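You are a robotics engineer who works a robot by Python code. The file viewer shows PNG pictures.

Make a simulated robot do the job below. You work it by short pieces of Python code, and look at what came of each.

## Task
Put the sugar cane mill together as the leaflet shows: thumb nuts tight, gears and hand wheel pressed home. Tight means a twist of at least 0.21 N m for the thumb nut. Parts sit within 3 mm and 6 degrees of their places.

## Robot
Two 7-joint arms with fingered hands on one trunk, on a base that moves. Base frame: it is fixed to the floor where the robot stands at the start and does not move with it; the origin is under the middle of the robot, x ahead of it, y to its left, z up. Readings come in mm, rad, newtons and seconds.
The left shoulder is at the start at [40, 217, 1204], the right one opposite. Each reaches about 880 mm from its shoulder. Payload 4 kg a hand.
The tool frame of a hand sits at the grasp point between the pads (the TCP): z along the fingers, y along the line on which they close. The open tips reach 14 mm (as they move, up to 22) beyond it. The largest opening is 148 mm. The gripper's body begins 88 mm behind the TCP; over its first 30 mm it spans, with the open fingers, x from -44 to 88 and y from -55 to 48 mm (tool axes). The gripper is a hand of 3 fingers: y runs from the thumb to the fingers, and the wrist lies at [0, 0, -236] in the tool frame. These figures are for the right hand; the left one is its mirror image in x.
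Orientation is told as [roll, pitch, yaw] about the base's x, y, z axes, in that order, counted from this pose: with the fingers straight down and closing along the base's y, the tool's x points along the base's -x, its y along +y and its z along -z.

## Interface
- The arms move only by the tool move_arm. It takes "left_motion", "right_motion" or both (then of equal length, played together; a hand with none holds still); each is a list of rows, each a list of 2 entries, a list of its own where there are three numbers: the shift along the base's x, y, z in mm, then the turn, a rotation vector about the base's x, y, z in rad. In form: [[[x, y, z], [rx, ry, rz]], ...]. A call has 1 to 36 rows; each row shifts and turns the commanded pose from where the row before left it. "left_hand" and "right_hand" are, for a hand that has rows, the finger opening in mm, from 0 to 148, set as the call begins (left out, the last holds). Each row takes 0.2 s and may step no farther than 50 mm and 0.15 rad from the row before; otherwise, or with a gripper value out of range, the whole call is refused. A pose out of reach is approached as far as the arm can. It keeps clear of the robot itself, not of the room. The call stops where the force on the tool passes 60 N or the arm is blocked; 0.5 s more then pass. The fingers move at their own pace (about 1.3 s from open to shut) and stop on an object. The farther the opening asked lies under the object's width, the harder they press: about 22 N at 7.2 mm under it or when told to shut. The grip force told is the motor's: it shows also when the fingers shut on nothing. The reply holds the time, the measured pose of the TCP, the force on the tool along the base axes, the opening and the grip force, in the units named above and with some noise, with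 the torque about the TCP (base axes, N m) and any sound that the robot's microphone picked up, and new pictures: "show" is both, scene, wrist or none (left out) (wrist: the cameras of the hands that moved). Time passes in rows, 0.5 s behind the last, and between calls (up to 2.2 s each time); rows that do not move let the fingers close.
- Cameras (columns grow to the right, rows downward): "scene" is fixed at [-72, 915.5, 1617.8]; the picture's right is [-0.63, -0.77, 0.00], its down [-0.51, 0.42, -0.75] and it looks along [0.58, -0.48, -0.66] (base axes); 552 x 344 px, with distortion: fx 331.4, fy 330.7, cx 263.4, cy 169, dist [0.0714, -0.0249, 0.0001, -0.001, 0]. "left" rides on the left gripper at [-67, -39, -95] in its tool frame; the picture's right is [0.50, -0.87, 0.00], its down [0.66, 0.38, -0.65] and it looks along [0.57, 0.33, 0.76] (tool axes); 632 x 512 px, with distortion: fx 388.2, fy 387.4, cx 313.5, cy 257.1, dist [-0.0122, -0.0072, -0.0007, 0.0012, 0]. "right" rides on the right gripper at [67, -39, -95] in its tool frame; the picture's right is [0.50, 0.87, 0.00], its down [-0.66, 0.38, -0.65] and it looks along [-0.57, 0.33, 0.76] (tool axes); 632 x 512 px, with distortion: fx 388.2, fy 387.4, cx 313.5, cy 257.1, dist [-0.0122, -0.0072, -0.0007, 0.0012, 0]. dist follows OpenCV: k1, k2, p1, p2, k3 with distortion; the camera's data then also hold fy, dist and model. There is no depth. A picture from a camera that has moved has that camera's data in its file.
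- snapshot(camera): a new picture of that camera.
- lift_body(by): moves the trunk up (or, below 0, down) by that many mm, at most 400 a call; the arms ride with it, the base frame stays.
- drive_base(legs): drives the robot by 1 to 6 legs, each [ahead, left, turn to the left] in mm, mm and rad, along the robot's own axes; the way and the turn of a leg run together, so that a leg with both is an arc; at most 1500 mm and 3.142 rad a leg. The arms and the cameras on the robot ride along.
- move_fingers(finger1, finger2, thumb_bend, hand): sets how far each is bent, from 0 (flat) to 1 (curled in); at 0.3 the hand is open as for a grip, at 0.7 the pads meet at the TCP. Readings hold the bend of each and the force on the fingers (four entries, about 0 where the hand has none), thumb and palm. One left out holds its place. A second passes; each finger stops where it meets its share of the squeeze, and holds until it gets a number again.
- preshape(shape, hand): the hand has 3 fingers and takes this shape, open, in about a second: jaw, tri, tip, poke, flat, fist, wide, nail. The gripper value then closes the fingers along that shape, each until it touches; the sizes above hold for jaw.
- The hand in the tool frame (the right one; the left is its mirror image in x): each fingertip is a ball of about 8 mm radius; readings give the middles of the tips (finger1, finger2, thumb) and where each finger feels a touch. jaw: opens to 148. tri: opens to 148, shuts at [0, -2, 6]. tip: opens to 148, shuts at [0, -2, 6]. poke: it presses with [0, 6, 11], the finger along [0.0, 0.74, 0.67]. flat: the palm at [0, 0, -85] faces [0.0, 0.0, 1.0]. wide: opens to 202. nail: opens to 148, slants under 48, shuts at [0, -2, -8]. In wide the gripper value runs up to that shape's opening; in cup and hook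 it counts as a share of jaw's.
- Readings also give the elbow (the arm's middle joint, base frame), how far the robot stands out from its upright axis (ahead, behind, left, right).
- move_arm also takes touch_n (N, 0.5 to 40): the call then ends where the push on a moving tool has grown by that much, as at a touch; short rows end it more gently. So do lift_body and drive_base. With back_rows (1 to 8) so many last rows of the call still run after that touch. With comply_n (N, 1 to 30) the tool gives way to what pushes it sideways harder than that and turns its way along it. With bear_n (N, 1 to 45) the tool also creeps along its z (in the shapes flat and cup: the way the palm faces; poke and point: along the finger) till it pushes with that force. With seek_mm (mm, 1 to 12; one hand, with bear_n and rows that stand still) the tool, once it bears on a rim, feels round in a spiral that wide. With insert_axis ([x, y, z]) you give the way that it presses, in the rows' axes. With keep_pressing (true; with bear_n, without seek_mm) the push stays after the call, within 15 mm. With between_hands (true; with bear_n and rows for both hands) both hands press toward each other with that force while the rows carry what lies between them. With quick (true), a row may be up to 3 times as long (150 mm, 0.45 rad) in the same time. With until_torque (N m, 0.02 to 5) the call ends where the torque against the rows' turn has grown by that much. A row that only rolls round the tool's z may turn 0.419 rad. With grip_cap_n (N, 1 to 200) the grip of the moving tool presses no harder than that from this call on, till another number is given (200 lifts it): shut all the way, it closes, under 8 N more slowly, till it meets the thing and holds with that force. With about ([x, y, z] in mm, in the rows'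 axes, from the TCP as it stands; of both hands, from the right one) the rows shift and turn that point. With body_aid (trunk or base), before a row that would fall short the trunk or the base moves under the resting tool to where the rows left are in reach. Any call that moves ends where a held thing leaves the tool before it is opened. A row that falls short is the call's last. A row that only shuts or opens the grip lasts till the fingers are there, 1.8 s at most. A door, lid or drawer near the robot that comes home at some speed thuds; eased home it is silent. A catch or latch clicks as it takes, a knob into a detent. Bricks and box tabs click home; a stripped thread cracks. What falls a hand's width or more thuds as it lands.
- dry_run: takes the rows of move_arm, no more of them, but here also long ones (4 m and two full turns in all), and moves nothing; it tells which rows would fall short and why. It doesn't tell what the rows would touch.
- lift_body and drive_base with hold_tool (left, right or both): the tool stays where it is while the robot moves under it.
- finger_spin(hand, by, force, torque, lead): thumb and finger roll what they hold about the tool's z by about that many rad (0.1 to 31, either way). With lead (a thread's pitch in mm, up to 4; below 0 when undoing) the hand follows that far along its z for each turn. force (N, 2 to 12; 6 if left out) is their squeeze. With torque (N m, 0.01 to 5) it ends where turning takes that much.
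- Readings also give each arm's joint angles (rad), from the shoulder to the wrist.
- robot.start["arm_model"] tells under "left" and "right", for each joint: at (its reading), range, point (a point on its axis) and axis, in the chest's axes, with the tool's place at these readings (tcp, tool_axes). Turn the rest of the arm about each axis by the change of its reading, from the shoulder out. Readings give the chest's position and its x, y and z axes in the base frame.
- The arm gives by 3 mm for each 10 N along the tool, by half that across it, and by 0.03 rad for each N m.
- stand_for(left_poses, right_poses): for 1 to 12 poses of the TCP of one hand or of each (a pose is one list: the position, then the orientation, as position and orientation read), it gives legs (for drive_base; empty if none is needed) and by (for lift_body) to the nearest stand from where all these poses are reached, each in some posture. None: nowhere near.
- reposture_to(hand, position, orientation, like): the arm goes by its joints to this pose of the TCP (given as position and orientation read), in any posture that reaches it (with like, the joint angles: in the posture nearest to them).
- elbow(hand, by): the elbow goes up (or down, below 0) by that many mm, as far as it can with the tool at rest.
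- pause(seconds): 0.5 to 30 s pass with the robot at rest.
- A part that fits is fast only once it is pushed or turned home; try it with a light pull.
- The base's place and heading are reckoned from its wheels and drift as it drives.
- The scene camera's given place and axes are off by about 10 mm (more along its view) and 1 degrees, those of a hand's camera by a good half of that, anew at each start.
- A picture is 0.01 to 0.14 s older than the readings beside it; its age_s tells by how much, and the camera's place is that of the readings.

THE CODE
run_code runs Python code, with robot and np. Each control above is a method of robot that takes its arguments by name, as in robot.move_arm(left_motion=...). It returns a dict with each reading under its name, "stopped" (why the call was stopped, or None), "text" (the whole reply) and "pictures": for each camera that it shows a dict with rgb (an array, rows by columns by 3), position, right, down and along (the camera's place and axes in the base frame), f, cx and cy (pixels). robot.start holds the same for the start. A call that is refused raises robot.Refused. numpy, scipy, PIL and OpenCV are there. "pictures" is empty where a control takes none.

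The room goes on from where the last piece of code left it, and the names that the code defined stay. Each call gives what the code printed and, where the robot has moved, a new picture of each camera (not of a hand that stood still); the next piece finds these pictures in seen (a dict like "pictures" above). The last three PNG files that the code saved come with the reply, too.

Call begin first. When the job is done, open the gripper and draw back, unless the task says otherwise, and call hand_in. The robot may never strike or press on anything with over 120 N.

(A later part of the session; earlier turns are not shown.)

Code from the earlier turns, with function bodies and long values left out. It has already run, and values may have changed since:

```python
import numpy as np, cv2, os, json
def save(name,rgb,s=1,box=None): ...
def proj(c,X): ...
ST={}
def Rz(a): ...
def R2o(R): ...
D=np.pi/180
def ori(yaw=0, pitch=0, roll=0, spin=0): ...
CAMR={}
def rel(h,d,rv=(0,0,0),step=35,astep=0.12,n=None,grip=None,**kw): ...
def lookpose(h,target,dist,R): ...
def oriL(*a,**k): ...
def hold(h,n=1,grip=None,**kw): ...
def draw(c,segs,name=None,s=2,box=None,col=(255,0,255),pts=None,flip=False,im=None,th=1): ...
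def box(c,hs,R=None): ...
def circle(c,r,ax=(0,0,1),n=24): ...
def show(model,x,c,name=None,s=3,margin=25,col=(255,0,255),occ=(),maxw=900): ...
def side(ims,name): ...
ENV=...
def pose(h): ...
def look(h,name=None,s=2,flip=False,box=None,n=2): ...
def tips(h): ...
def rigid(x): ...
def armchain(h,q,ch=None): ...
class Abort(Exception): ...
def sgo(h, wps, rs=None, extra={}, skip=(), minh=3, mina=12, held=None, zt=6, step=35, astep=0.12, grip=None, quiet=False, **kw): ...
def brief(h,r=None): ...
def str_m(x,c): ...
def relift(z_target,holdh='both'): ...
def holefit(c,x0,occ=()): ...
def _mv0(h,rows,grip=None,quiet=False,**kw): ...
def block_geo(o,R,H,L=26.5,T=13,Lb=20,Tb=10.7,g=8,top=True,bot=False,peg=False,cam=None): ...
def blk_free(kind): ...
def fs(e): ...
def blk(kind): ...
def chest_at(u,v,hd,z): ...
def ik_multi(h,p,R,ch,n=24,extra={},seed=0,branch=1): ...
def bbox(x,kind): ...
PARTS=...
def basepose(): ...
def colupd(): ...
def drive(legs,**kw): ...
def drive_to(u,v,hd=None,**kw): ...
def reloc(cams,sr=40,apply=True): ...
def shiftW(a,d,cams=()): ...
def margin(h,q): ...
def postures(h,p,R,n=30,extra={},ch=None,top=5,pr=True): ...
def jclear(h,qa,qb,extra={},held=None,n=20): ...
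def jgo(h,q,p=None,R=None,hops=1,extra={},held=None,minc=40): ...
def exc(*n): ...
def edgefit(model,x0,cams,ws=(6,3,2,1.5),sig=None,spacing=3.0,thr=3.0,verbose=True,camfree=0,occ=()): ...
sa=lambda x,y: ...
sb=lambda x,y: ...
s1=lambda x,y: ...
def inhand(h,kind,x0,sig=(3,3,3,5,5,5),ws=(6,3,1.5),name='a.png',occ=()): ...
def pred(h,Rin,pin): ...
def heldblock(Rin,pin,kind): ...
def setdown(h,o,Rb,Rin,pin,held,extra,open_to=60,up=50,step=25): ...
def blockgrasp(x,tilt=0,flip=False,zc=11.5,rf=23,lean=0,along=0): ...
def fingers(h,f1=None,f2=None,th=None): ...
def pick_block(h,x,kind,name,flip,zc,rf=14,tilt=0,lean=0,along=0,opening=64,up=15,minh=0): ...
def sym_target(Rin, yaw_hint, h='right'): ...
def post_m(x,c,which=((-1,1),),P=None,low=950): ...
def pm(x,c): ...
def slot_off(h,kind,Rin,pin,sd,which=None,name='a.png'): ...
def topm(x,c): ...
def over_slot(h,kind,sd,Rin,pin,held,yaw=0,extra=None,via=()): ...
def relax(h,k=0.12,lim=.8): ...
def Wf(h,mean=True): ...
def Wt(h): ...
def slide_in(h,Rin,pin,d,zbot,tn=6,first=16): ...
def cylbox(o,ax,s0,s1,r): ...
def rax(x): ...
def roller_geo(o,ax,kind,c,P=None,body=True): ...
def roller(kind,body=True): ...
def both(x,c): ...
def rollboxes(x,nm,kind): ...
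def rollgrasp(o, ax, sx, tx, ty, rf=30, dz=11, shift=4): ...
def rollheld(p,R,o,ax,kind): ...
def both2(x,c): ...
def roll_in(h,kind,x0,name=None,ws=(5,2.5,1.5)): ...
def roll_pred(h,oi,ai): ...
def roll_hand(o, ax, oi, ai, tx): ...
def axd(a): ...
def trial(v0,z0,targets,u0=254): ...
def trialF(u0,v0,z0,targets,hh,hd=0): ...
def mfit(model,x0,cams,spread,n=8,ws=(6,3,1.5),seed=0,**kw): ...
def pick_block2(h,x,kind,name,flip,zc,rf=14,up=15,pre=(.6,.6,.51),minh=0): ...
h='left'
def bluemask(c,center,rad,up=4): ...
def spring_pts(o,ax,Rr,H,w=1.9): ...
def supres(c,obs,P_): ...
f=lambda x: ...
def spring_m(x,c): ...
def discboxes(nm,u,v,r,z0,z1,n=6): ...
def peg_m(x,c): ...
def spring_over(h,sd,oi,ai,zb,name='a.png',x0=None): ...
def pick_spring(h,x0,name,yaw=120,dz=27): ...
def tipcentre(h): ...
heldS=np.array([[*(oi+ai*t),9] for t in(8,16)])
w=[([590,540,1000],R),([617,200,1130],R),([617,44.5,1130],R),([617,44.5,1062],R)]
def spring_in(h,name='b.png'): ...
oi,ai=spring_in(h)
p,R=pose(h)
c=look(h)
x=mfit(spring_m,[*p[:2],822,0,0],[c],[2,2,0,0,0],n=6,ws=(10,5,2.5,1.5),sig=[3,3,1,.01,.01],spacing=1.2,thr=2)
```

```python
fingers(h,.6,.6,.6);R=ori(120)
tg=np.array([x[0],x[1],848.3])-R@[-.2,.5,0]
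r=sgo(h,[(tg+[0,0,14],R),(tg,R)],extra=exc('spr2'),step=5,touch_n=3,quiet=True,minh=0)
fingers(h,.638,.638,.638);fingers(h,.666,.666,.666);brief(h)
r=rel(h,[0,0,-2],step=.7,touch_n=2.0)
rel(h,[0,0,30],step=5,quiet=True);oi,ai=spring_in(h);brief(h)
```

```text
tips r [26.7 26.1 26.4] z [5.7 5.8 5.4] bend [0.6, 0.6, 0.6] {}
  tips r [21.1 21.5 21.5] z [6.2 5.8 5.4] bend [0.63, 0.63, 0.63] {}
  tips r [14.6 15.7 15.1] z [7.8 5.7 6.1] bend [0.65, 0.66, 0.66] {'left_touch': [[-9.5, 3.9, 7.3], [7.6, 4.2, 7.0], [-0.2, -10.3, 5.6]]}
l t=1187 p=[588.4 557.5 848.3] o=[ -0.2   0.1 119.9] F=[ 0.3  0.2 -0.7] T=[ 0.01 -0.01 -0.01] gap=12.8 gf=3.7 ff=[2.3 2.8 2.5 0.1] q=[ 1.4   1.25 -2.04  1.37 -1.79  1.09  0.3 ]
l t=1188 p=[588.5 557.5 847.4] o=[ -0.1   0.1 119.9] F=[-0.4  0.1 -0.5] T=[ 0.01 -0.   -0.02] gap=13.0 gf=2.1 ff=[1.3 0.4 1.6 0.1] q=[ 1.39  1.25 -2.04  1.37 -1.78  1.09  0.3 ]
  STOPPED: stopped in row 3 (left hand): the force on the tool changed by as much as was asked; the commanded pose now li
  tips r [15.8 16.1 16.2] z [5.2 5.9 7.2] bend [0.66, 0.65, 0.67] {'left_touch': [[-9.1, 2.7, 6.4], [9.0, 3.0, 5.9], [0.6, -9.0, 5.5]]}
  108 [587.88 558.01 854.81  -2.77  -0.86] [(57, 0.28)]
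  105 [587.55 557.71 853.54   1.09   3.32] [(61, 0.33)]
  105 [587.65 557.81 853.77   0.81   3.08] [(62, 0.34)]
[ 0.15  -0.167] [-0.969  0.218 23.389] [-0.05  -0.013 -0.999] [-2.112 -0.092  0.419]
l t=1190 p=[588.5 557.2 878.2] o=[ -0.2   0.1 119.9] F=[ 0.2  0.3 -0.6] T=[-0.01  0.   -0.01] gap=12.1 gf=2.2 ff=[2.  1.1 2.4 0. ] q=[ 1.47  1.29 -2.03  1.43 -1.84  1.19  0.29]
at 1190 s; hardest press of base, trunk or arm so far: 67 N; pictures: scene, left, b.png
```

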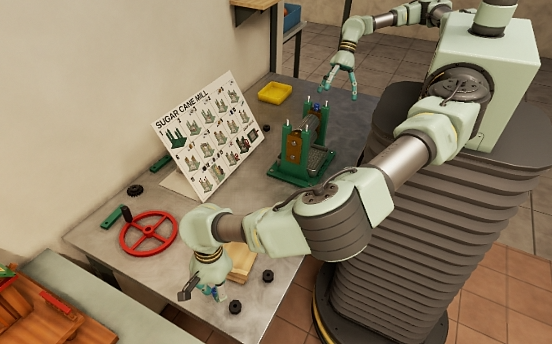

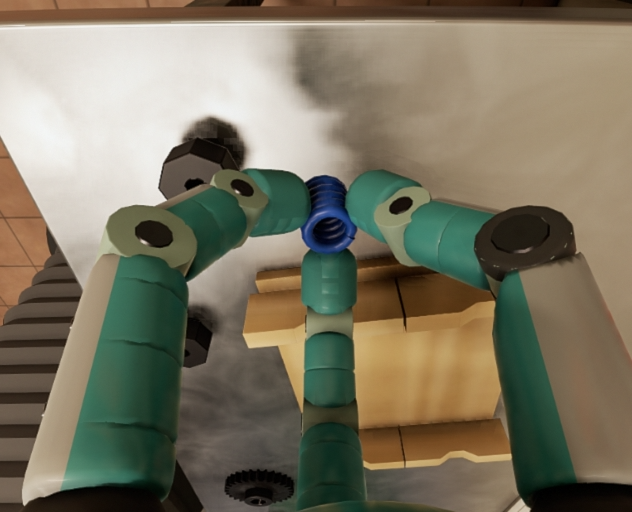

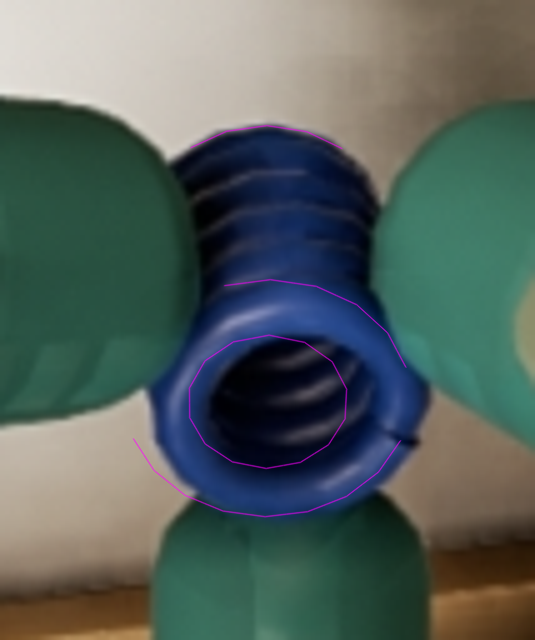

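```python
R=ori(120);heldS=np.array([[0,0,t,9] for t in(8,16)])
w=[([590,540,1000],R),([617,200,1130],R),([617,44.5,1130],R),([617,44.5,1068],R)]
sgo(h,w,extra=PARTS,held=heldS,step=20,minh=1);hold(h,2,quiet=True);tips(h)
def bot_m(x,c): return circle(np.array([x[0],x[1],x[2]+1.95]),9.1,n=30),[box([x[0],x[1],x[2]+12],[8.3*.955,8.3*.3,9.4],Rz(t*D)) for t in range(0,180,30)]
c=look(h);p,R=c['tcp']
xs=mfit(bot_m,p+R@[0,.5,24.7],[c],[1,1,0],n=6,ws=(4,2,1.5),sig=[2,2,.01],spacing=.8,thr=2)
xp=edgefit(peg_m,[616.5,44.5,1006.5],[c],ws=(6,3,1.5),sig=[3,3,1.],spacing=1.,thr=2,occ=spring_m([*xs,0,0],c)[1])
P_=proj(c,np.array([xp]))[0].astype(int)
draw(c,bot_m(xs,c)[0]+peg_m(xp,c)[0],'a.png',s=5,box=(P_[0]-90,max(P_[1]-70,0),P_[0]+90,P_[1]+130));print('offset',(xp-xs[:3]).round(2))
```

```text
l t=1205 p=[ 616.9   44.7 1068.1] o=[ -0.1  -0.2 120.1] F=[-0.7 -0.1  0.1] T=[ 0.01 -0.01  0.02] gap=12.0 gf=2.6 ff=[1.8 1.  2.3 0.1] q=[ 1.68  0.39 -1.65  1.99 -2.07  1.81  1.52]
  arm clear (185.8, 'stud-11', 22)
  tips r [15.8 16.1 16.2] z [5.2 5.9 7.2] bend [0.66, 0.65, 0.67] {'left_touch': [[-7.9, 3.0, 6.1], [9.0, 2.9, 6.2], [-0.2, -9.1, 6.6]]}
  43 [ 616.56   45.25 1043.47] [(16, 0.12)]
  31 [ 616.65   45.28 1043.47] [(16, 0.27)]
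  23 [ 613.87   44.85 1043.47] [(15, 0.4)]
fit [ 616.46   43.05 1006.92] n/med px [(109, 0.49)]
offset [ -0.11  -2.2  -36.56]
at 1205 s; hardest press of base, trunk or arm so far: 67 N; pictures: scene, left, a.png
```

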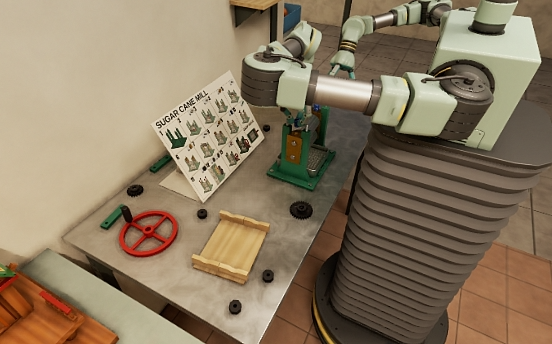

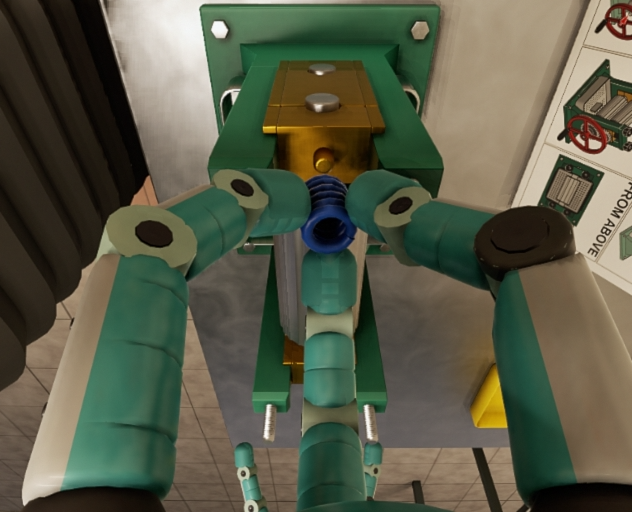

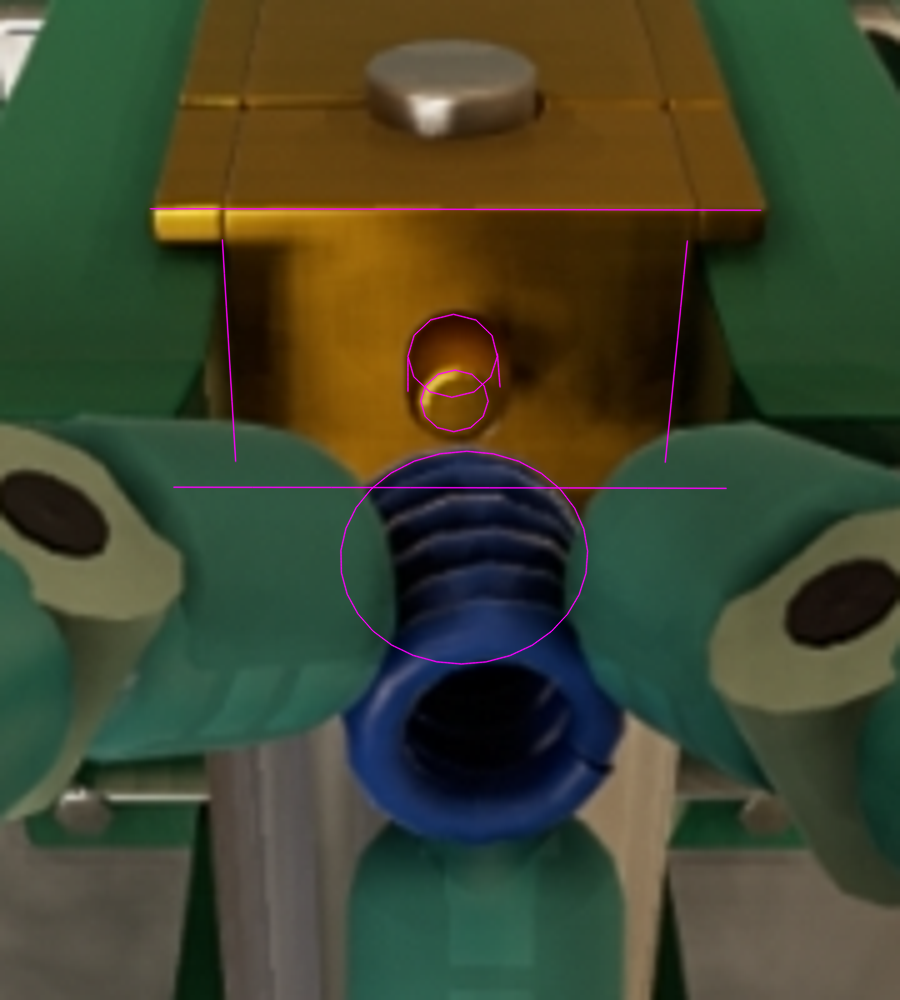

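```python
rel(h,[0,-2.0,-12],step=4,quiet=True);hold(h,1,quiet=True)
c=look(h);save('a.png',c['rgb'],5,(236,90,416,290))
r=rel(h,[0,0,-22],step=1.2,touch_n=3);hold(h,2);tips(h)
p,R=pose(h);print('TCP',p)
c=look('right');P2=proj(c,np.array([[617,45,1020.]]))[0].astype(int);save('b.png',c['rgb'][::-1,::-1],8,(632-P2[0]-50,512-P2[1]-40,632-P2[0]+50,512-P2[1]+40))
```

```text
l t=1210 p=[ 616.9   42.6 1041.5] o=[ -0.1  -0.2 120. ] F=[-1.3 -0.1  1.7] T=[-0.02 -0.03  0.  ] gap=11.3 gf=3.7 ff=[2.8 1.9 3.4 0. ] q=[ 1.63  0.38 -1.68  1.98 -2.11  1.78  1.54]
  STOPPED: stopped in row 15 (left hand): the force on the tool changed by as much as was asked; the commanded pose now l
l t=1211 p=[ 617.1   42.7 1042. ] o=[ -0.1  -0.2 120. ] F=[0.1 1.2 0.3] T=[0.01 0.03 0.01] gap=11.1 gf=3.1 ff=[1.5 2.7 2.2 0.1] q=[ 1.63  0.38 -1.68  1.98 -2.11  1.78  1.54]
  tips r [14.5 18.7 14.7] z [6.  6.1 4.9] bend [0.67, 0.64, 0.66] {'left_touch': [[-5.4, 7.3, 5.4], [11.9, 4.3, 5.9], [2.7, -13.0, 5.7]]}
TCP [ 617.083   42.66  1042.036]
at 1211 s; hardest press of base, trunk or arm so far: 67 N; pictures: scene, left, a.png, b.png
```

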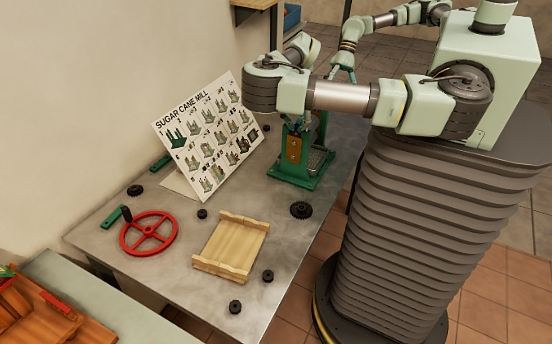

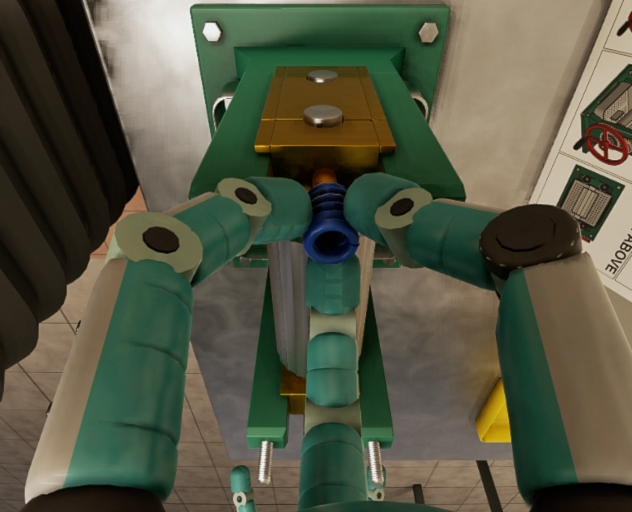

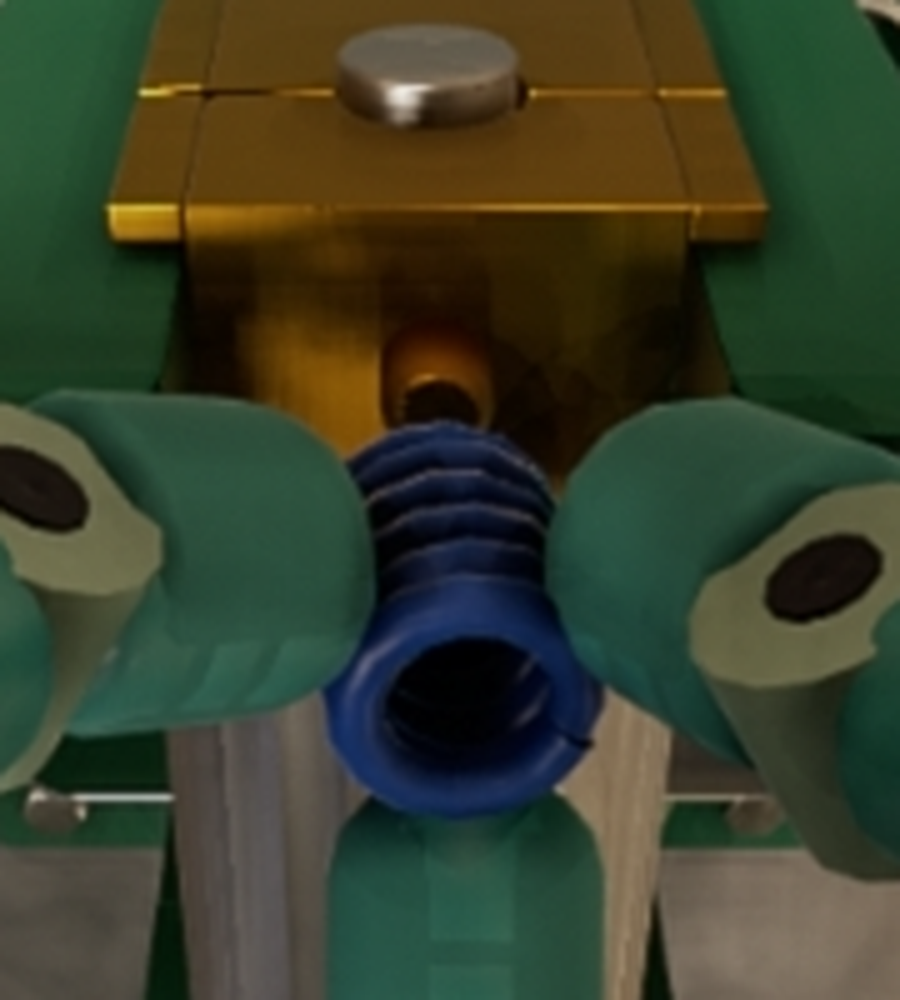

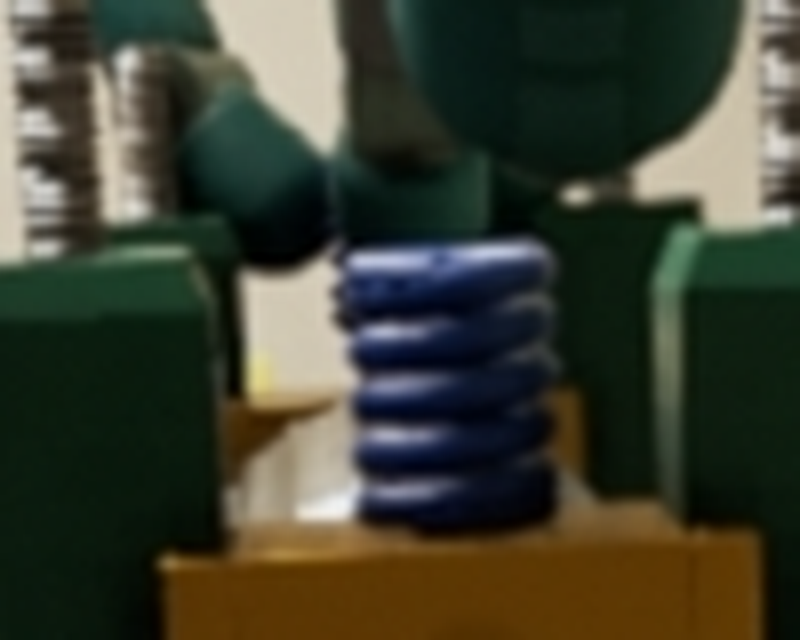

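```python
c=look(h);p,R=c['tcp']
xp=edgefit(peg_m,[616.5,43,1006.9],[c],ws=(4,2,1.5),sig=[3,3,.3],spacing=1.,thr=2,occ=spring_m([p[0],p[1]-3,1017,0,0],c)[1])
x=mfit(spring_m,[p[0]+1,p[1]-3,1018,0,0],[c],[1,1,.8,2,2],n=10,ws=(5,3,1.5),sig=[2,2,1.5,5,5],spacing=1.,thr=2)
im1=draw(c,spring_m(x,c)[0]+peg_m(xp,c)[0],None,s=7,box=(276,140,386,280))
im2=draw(c,spring_m([xp[0],xp[1],1017.5,0,0],c)[0],None,s=7,box=(276,140,386,280));side([im1,im2],'a.png')
```

```text
fit [ 616.06   43.63 1006.9 ] n/med px [(68, 0.41)]
  100 [ 617.27   41.09 1019.56    0.85    2.43] [(63, 0.38)]
  84 [ 617.88   39.29 1019.33   -0.95    1.35] [(69, 0.57)]
  84 [ 617.94   39.32 1019.35   -0.96    1.26] [(68, 0.56)]
at 1211 s; hardest press of base, trunk or arm so far: 67 N; pictures: a.png
```

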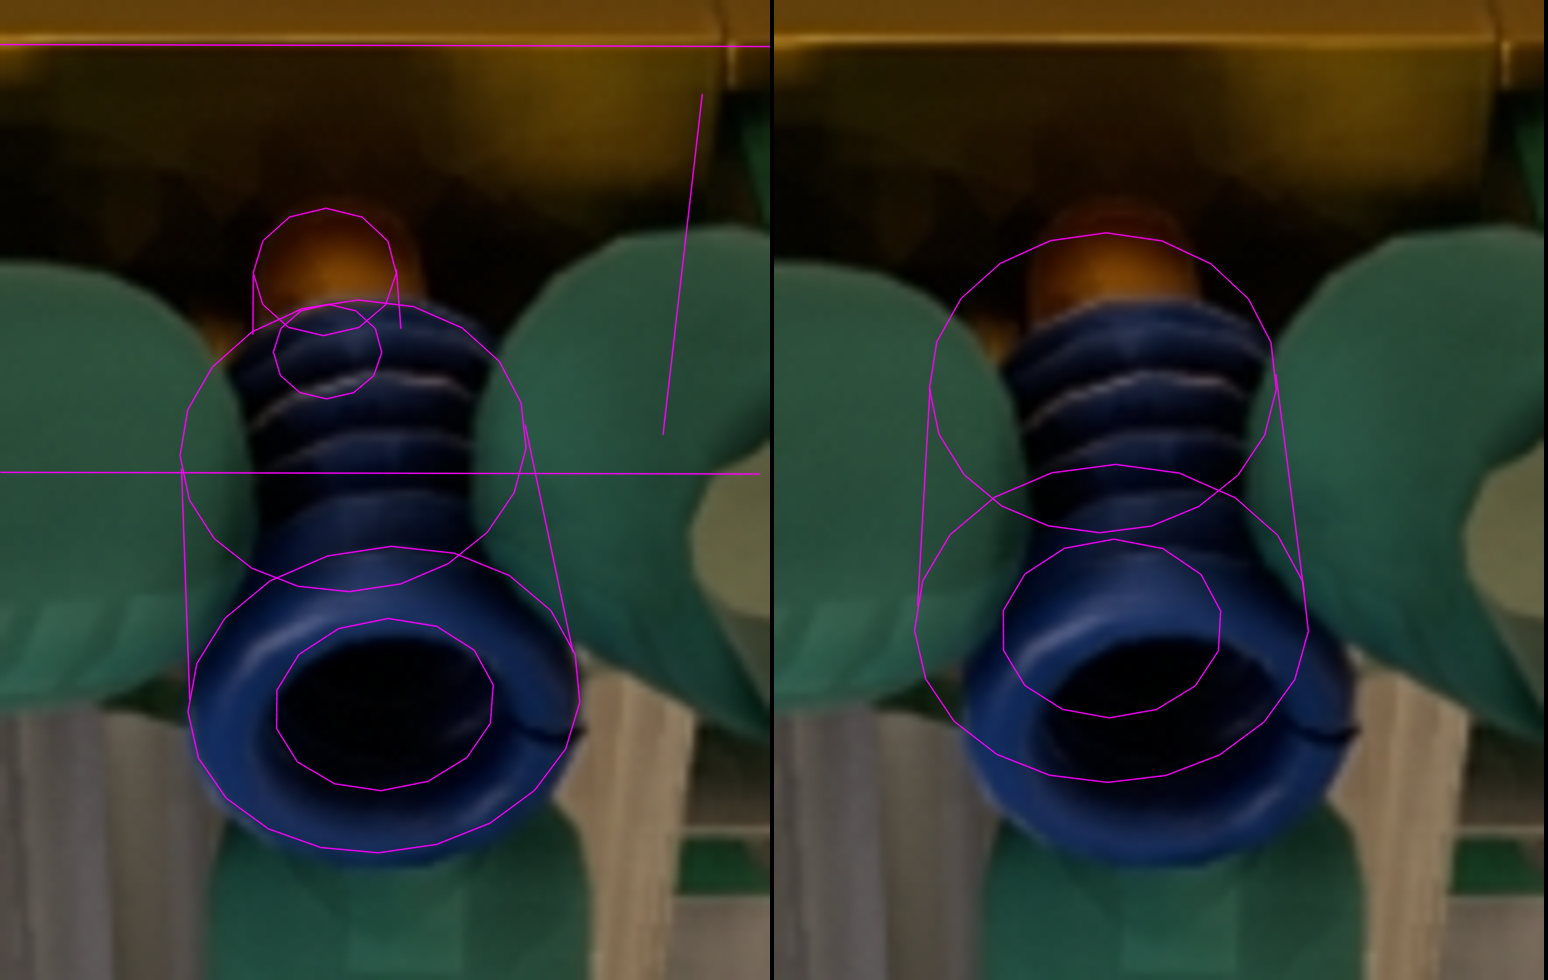

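```python
rel(h,[0,0,20],step=4,quiet=True);tips(h)
R=ori(120);sgo(h,[([617,43,1110],R),([660,190,1110],R),([660,190,875],R)],extra=PARTS,held=heldS,step=20,minh=-3,quiet=True)
oi,ai=spring_in(h)
r=rel(h,[0,0,-20],step=5,quiet=True);r=rel(h,[0,0,-14],step=1.0,touch_n=2.0)
```

```text
tips r [15.5 18.8 14.7] z [8.  6.2 4.9] bend [0.66, 0.64, 0.65] {'left_touch': [[-4.9, 7.4, 5.8], [11.9, 1.9, 4.7], [0.3, -9.4, 5.2]]}
l t=1214 p=[ 617.5   42.1 1103.1] o=[ -0.1   0.2 120.2] F=[-0.5  0.4 -0.2] T=[ 0.03 -0.01 -0.03] gap=15.9 gf=0.1 ff=[0.  0.1 0.1 0. ] q=[ 1.74  0.39 -1.61  1.98 -2.01  1.85  1.48]
  STOPPED: stopped in row 5 (left hand): the held thing left the tool; the commanded pose is now the measured one
  tips r [15.4 14.7 15.4] z [8.4 5.6 5.6] bend [0.67, 0.66, 0.66] {}
  83 [ 616.96   44.91 1080.13   -2.58   -2.61] [(57, 0.44)]
  77 [ 616.86   44.5  1078.99   -0.99    0.64] [(51, 0.41)]
  75 [ 616.97   43.95 1078.3    -1.51   -4.67] [(51, 0.43)]
[-0.709 -0.091] [-2.265 -0.759 23.361] [-0.058  0.016 -0.998] [-3.591 -0.386  0.402]
l t=1219 p=[ 616.9   42.7 1070.3] o=[ -0.1   0.2 120.2] F=[-0.3  0.  -0.2] T=[ 0.01  0.02 -0.04] gap=15.9 gf=0.0 ff=[0.  0.1 0.  0. ] q=[ 1.68  0.39 -1.64  1.99 -2.07  1.81  1.52]
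at 1219 s; hardest press of base, trunk or arm so far: 67 N; pictures: scene, left, b.png
```

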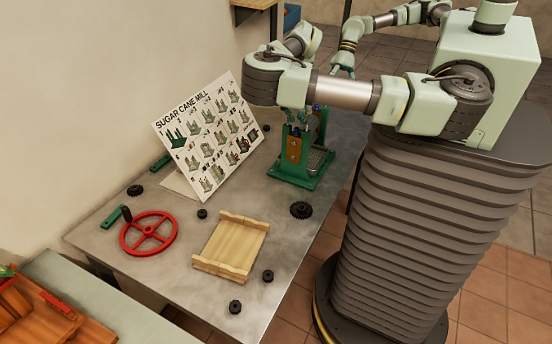

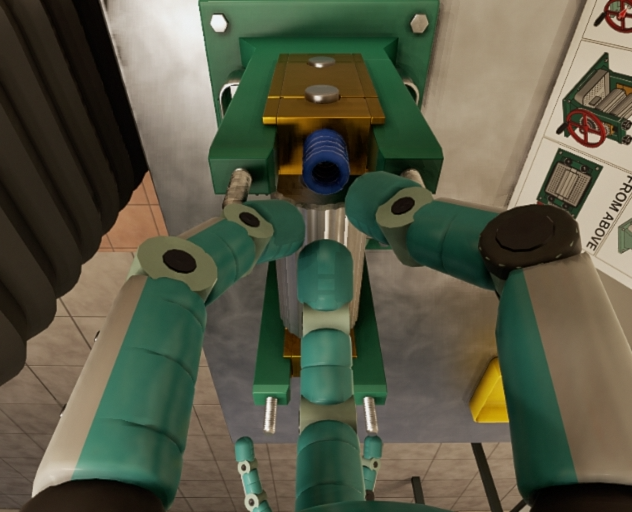

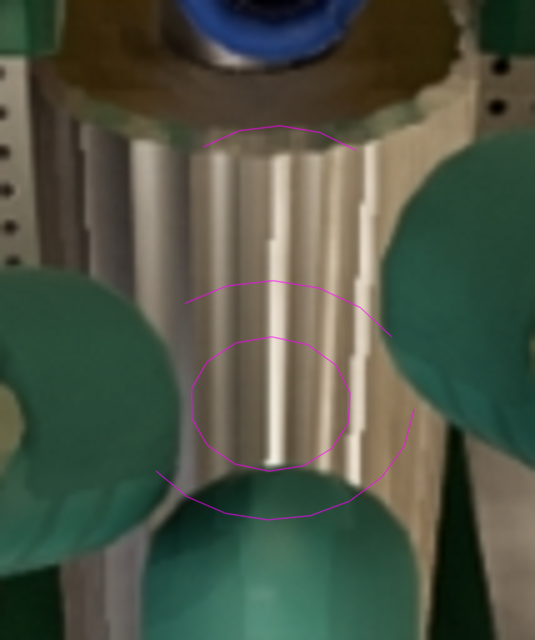

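```python
def mv(h,rows,grip=None,quiet=False,**kw):
    r=_mv0(h,rows,grip,quiet,**kw)
    if 'leant' in r['text'] or 'was blocked' in r['text'] or 'out of reach' in r['text'] or 'left the tool' in r['text']:
        if quiet: brief(h,r)
        raise Abort('contact, lost part or out of reach')
    return r
rel(h,[0,0,15],step=8,quiet=True);hold(h,1,90,quiet=True);hold(h,3,quiet=True)
c=look(h)
xp=edgefit(peg_m,[616.5,43,1006.9],[c],ws=(4,2,1.5),sig=[3,3,.3],spacing=1.,thr=2,occ=spring_m([617,43,1007,0,0],c)[1])
x=mfit(spring_m,[616.5,43,1009,0,0],[c],[1,1,3,2,2],n=12,ws=(5,3,1.5),sig=[2,2,4,3,3],spacing=1.,thr=2)
P_=proj(c,np.array([xp]))[0].astype(int);bx=(P_[0]-50,P_[1]-45,P_[0]+50,P_[1]+65)
im1=draw(c,spring_m(x,c)[0]+peg_m(xp,c)[0],None,s=7,box=bx)
im2=draw(c,spring_m([*xp,0,0],c)[0],None,s=7,box=bx);side([im1,im2],'a.png')
p,R=pose('right');sgo('right',[(p+[-60,0,25],R)],quiet=True)
c=look('right');P2=proj(c,np.array([[617,-40,1020.]]))[0].astype(int);save('b.png',c['rgb'][::-1,::-1],6,(632-P2[0]-80,512-P2[1]-50,632-P2[0]+80,512-P2[1]+50))
```

```text
fit [ 616.86   43.81 1006.93] n/med px [(83, 0.32)]
  232 [ 617.35   47.71 1017.03   -0.63   -0.79] [(132, 0.32)]
  207 [ 617.2    47.5  1016.34   -0.57   -0.09] [(126, 0.36)]
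  187 [ 617.12   47.08 1015.53   -0.52   -0.01] [(127, 0.43)]
at 1223 s; hardest press of base, trunk or arm so far: 67 N; pictures: scene, right, left, a.png, b.png
```

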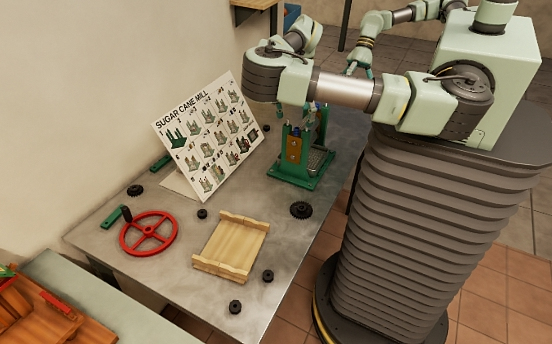

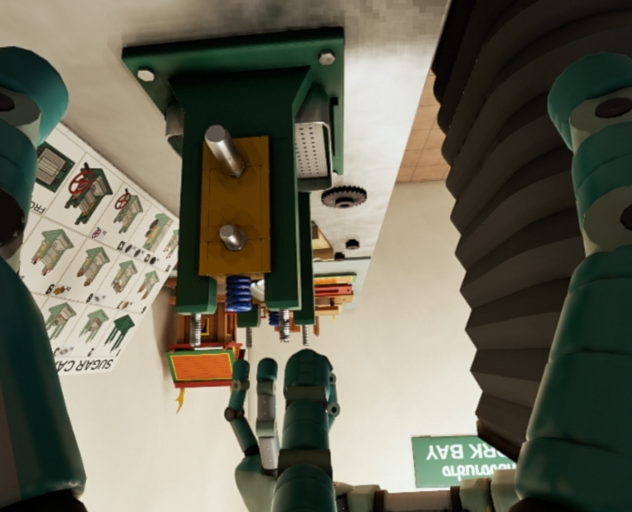

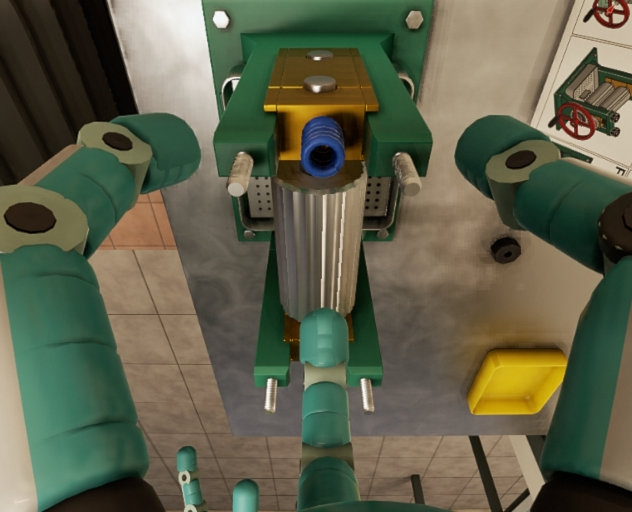

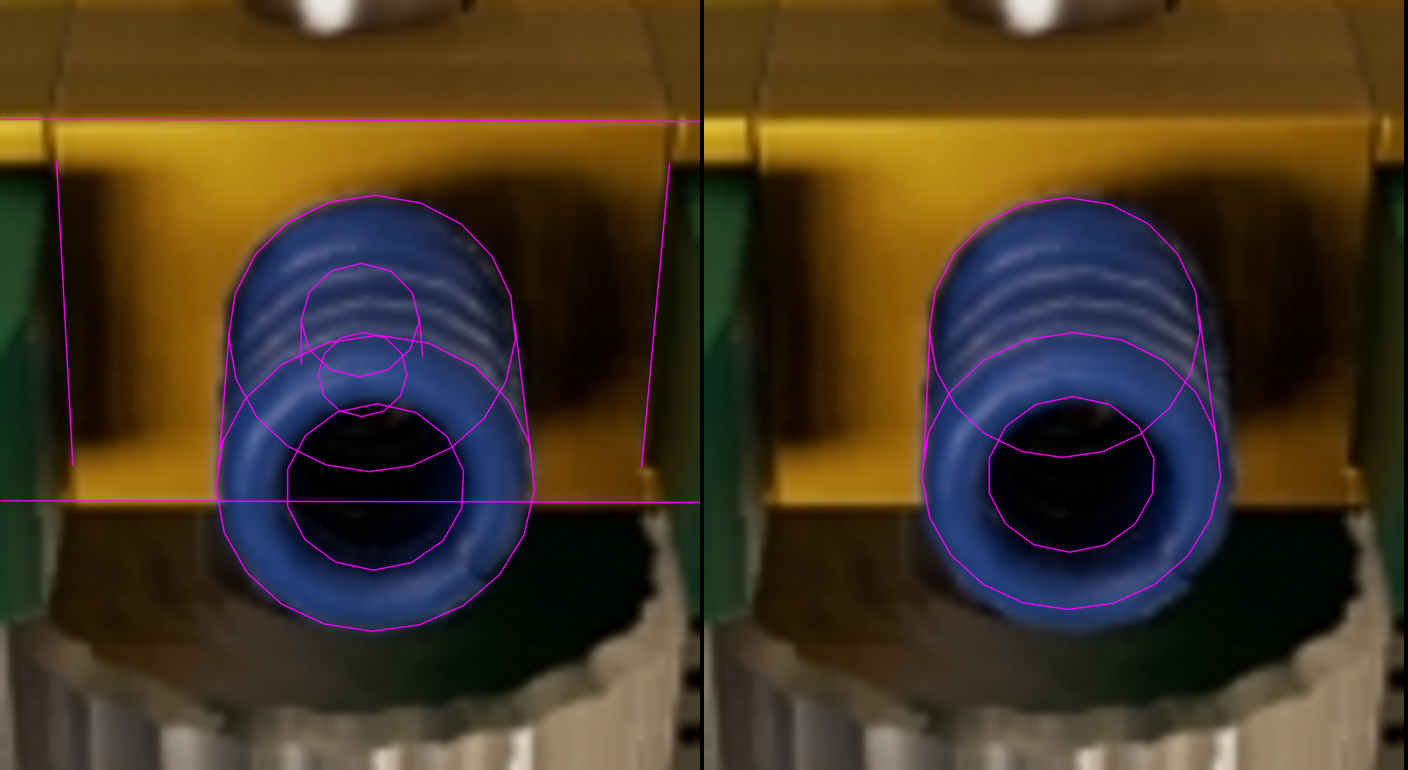

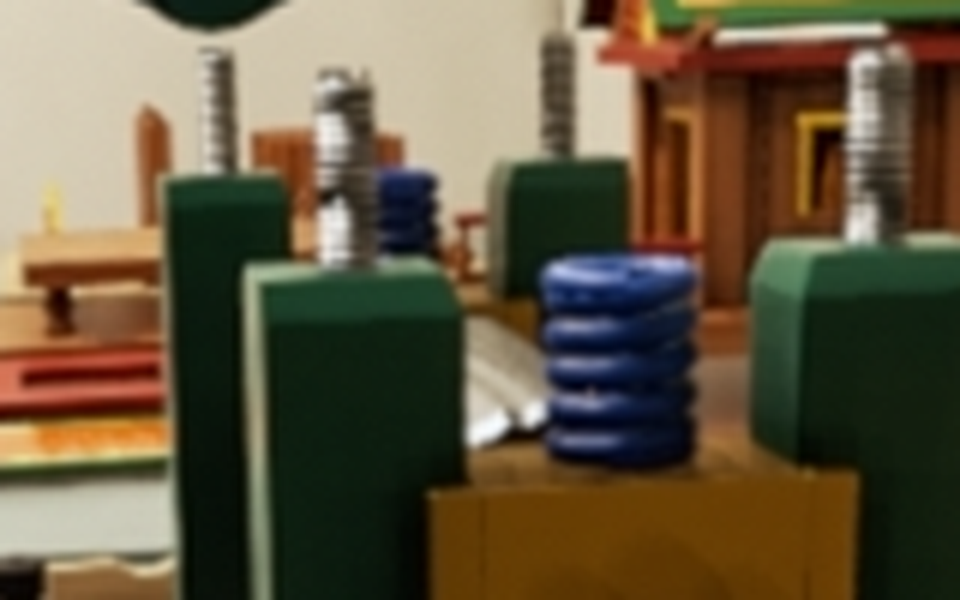

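```python
ENV['sprL']=box([617.4,45,1020],[9.5,9.5,13.5]);del ENV['pegL']
sgo('right',[([560,-330,1120],ori(10))],quiet=True,extra=PARTS)
R=oriL(0,0,35,55);pl=lookpose('left',[617,45,990],230,R);print(pl,R@CAMR['left'][:,2])
sgo('left',[([617,170,1110],ori(120)),(pl,R)],extra=PARTS,grip=148)
c=look('left');P_=proj(c,np.array([[617,45,1005.]]))[0].astype(int);save('b.png',c['rgb'][::-1,::-1],5,(632-P_[0]-100,512-P_[1]-100,632-P_[0]+100,512-P_[1]+100))
```

```text
[ 610.61   149.611 1013.211] [ 0.057 -0.968 -0.246]
l t=1229 p=[ 610.1  149.8 1013.5] o=[ 22.   28.1 130.6] F=[0.4 0.7 0. ] T=[-0.01  0.   -0.02] gap=145.5 gf=0.0 ff=[0.  0.1 0.  0. ] q=[ 1.25  1.03 -1.43  2.06 -1.74  1.21  1.16]
at 1229 s; hardest press of base, trunk or arm so far: 67 N; pictures: scene, right, left, b.png
```

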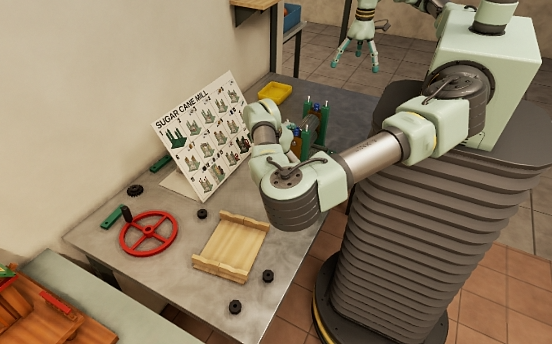

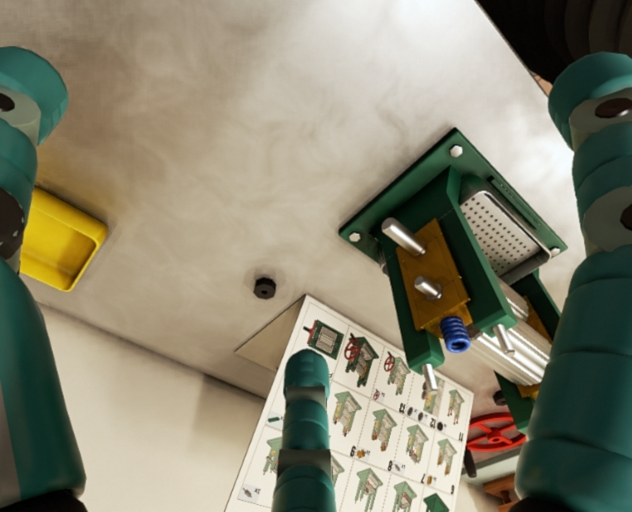

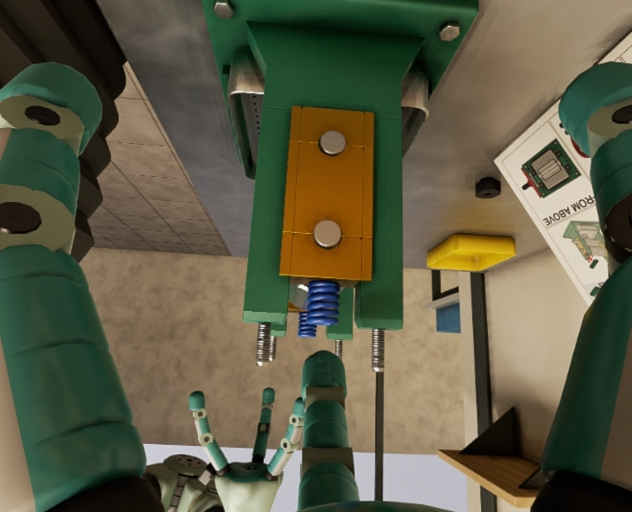

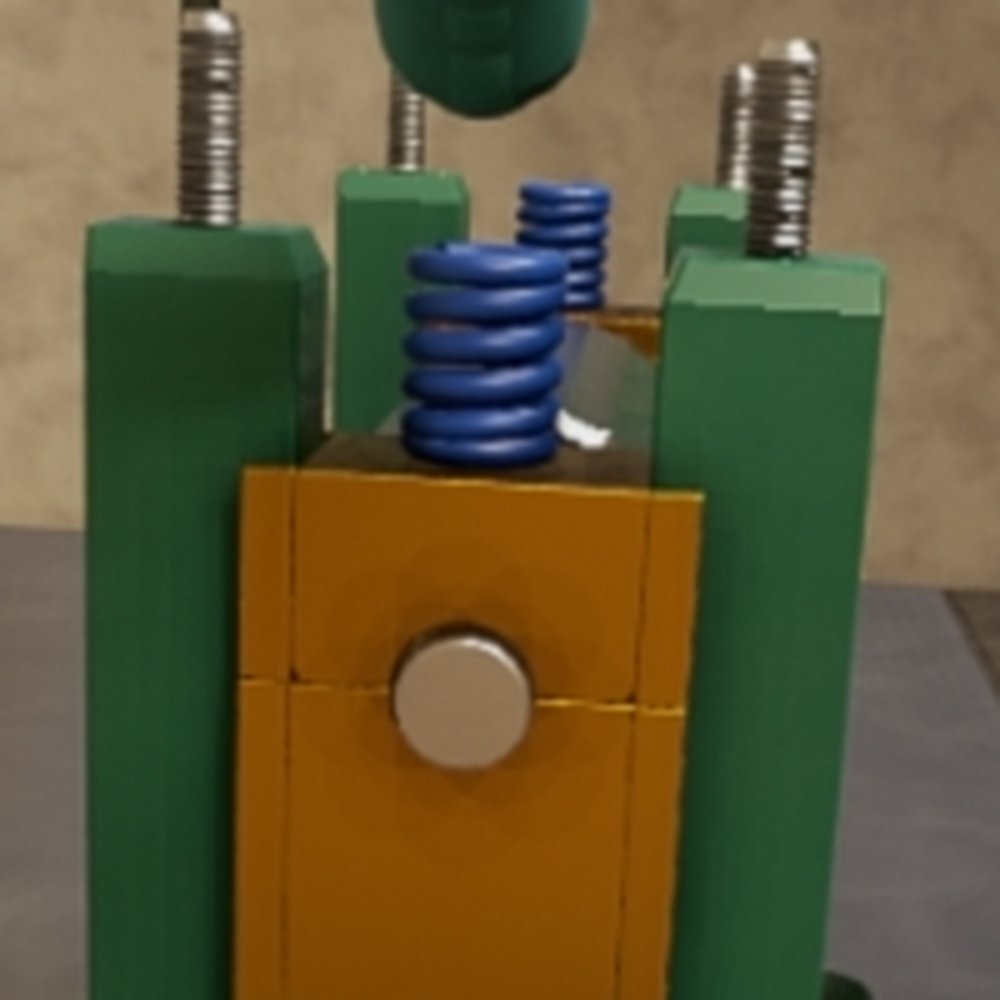

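```python
sgo('left',[([600,220,1130],ori(140)),([570,290,1170],ori(170))],extra=PARTS,quiet=True)
sgo('right',[([560,-330,1170],ori(10))],quiet=True,extra=PARTS)
drive_to(148,-23)
print(ST['stands out'])
drive([[0,0,(-90-basepose()[2])*D]])
drive_to(150,335)
print(pose('left')[0],R2o(pose('left')[1])/D)
```

```text
base [146.1 -18.8   1.8] None []
[456.0, 276.0, 591.0, 615.0]
base [144.3 -18.5 -87.4] None []
base [151.2 328.7 -87.4] None []
[ 463.037  -33.946 1170.4  ] [-0.     0.172 80.344]
at 1241 s; hardest press of base, trunk or arm so far: 67 N; pictures: scene, right, left
```

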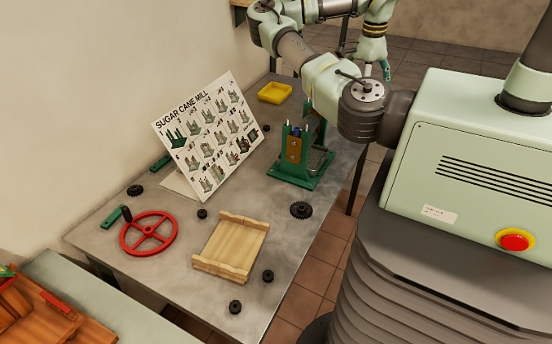

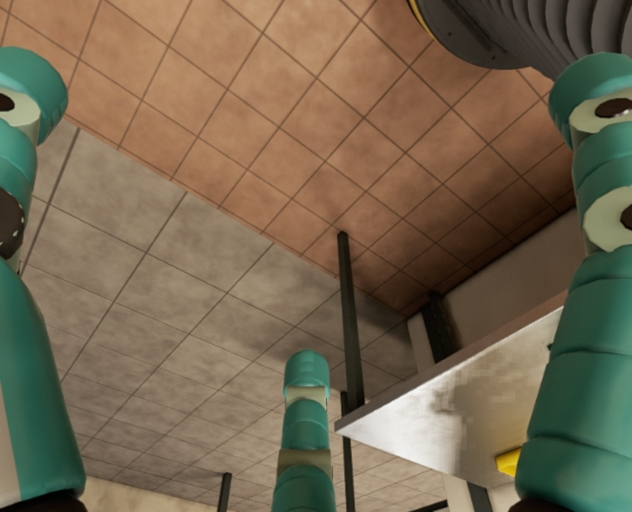

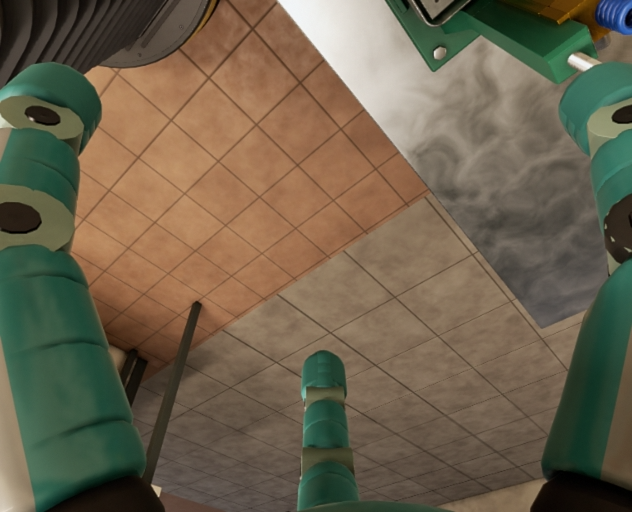

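```python
h='left'
sgo(h,[([620,0,1180],ori(140)),([640,60,1180],ori(195))],extra=PARTS);c1=look(h)
sgo(h,[([690,200,1180],ori(180))],extra=PARTS);c2=look(h)
z=reloc([c1,c2],sr=55);print(basepose());z=reloc([c1,c2],sr=15);print(basepose());colupd()
```

```text
l t=1246 p=[ 639.    59.2 1179.8] o=[  -0.2   -0.1 -164.9] F=[ 0.2 -0.6 -0.2] T=[-0.03  0.01  0.01] gap=145.5 gf=0.1 ff=[0.  0.1 0.1 0. ] q=[ 1.95  1.59 -1.47  2.09 -2.4   2.62  2.83]
l t=1248 p=[ 689.4  199.9 1180.6] o=[  0.2   0.1 180. ] F=[0.3 0.3 0.2] T=[ 0.   -0.02 -0.02] gap=145.5 gf=0.0 ff=[0.1 0.1 0.  0. ] q=[ 1.59  2.05 -1.11  2.2  -2.31  2.55  2.28]
reloc n [83, 103] shift [  1.3 -25.1   0.2] rot deg -2.28 med 0.24 view dev 1.1
(np.float64(166.0194169842458), np.float64(328.982533241024), np.float64(-89.63645536049484))
reloc n [128, 145] shift [0.2 0.1 0.2] rot deg -0.02 med 0.09 view dev 1.0
(np.float64(166.3621369033972), np.float64(329.2737066981187), np.float64(-89.65608255815464))
at 1248 s; hardest press of base, trunk or arm so far: 67 N; pictures: scene, left
```

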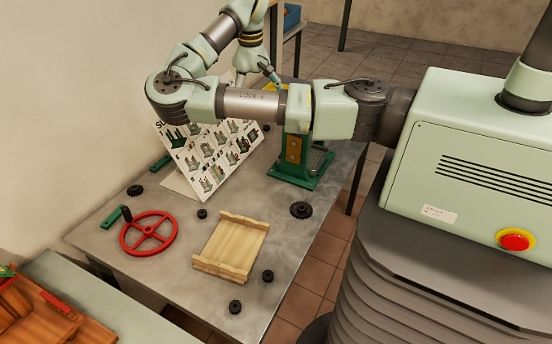

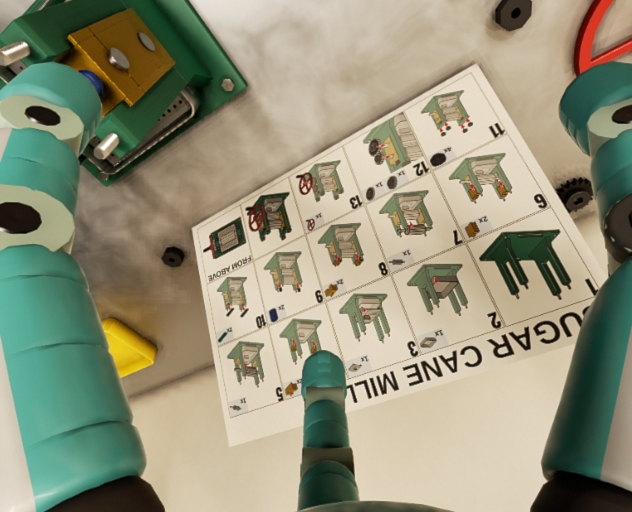

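```python
sgo(h,[([640,130,1180],ori(170))],extra=PARTS,quiet=True);print(armchain(h,ST['left_joint angles'],None)[0][3])
drive_to(250,343,touch_n=15)
c1=look(h);sgo(h,[([690,60,1180],ori(190))],extra=PARTS);c2=look(h)
z=reloc([c1,c2],sr=25);print(basepose());colupd()
```

```text
[ 737.768  373.347 1309.967]
base [250.3 348.  -90.1] None []
l t=1253 p=[ 690.4   59.6 1179.3] o=[  -0.3    0.1 -170. ] F=[-0.8 -0.3 -0.2] T=[-0.    0.01  0.01] gap=145.5 gf=0.1 ff=[0. 0. 0. 0.] q=[ 1.5   1.55 -1.02  2.19 -2.32  2.58  2.96]
reloc n [134, 131] shift [ 1.2 -1.  -0.1] rot deg -0.05 med 0.11 view dev 0.9
(np.float64(251.8210258432072), np.float64(347.4929578277126), np.float64(-90.10886433239763))
at 1253 s; hardest press of base, trunk or arm so far: 67 N; pictures: scene, right, left
```

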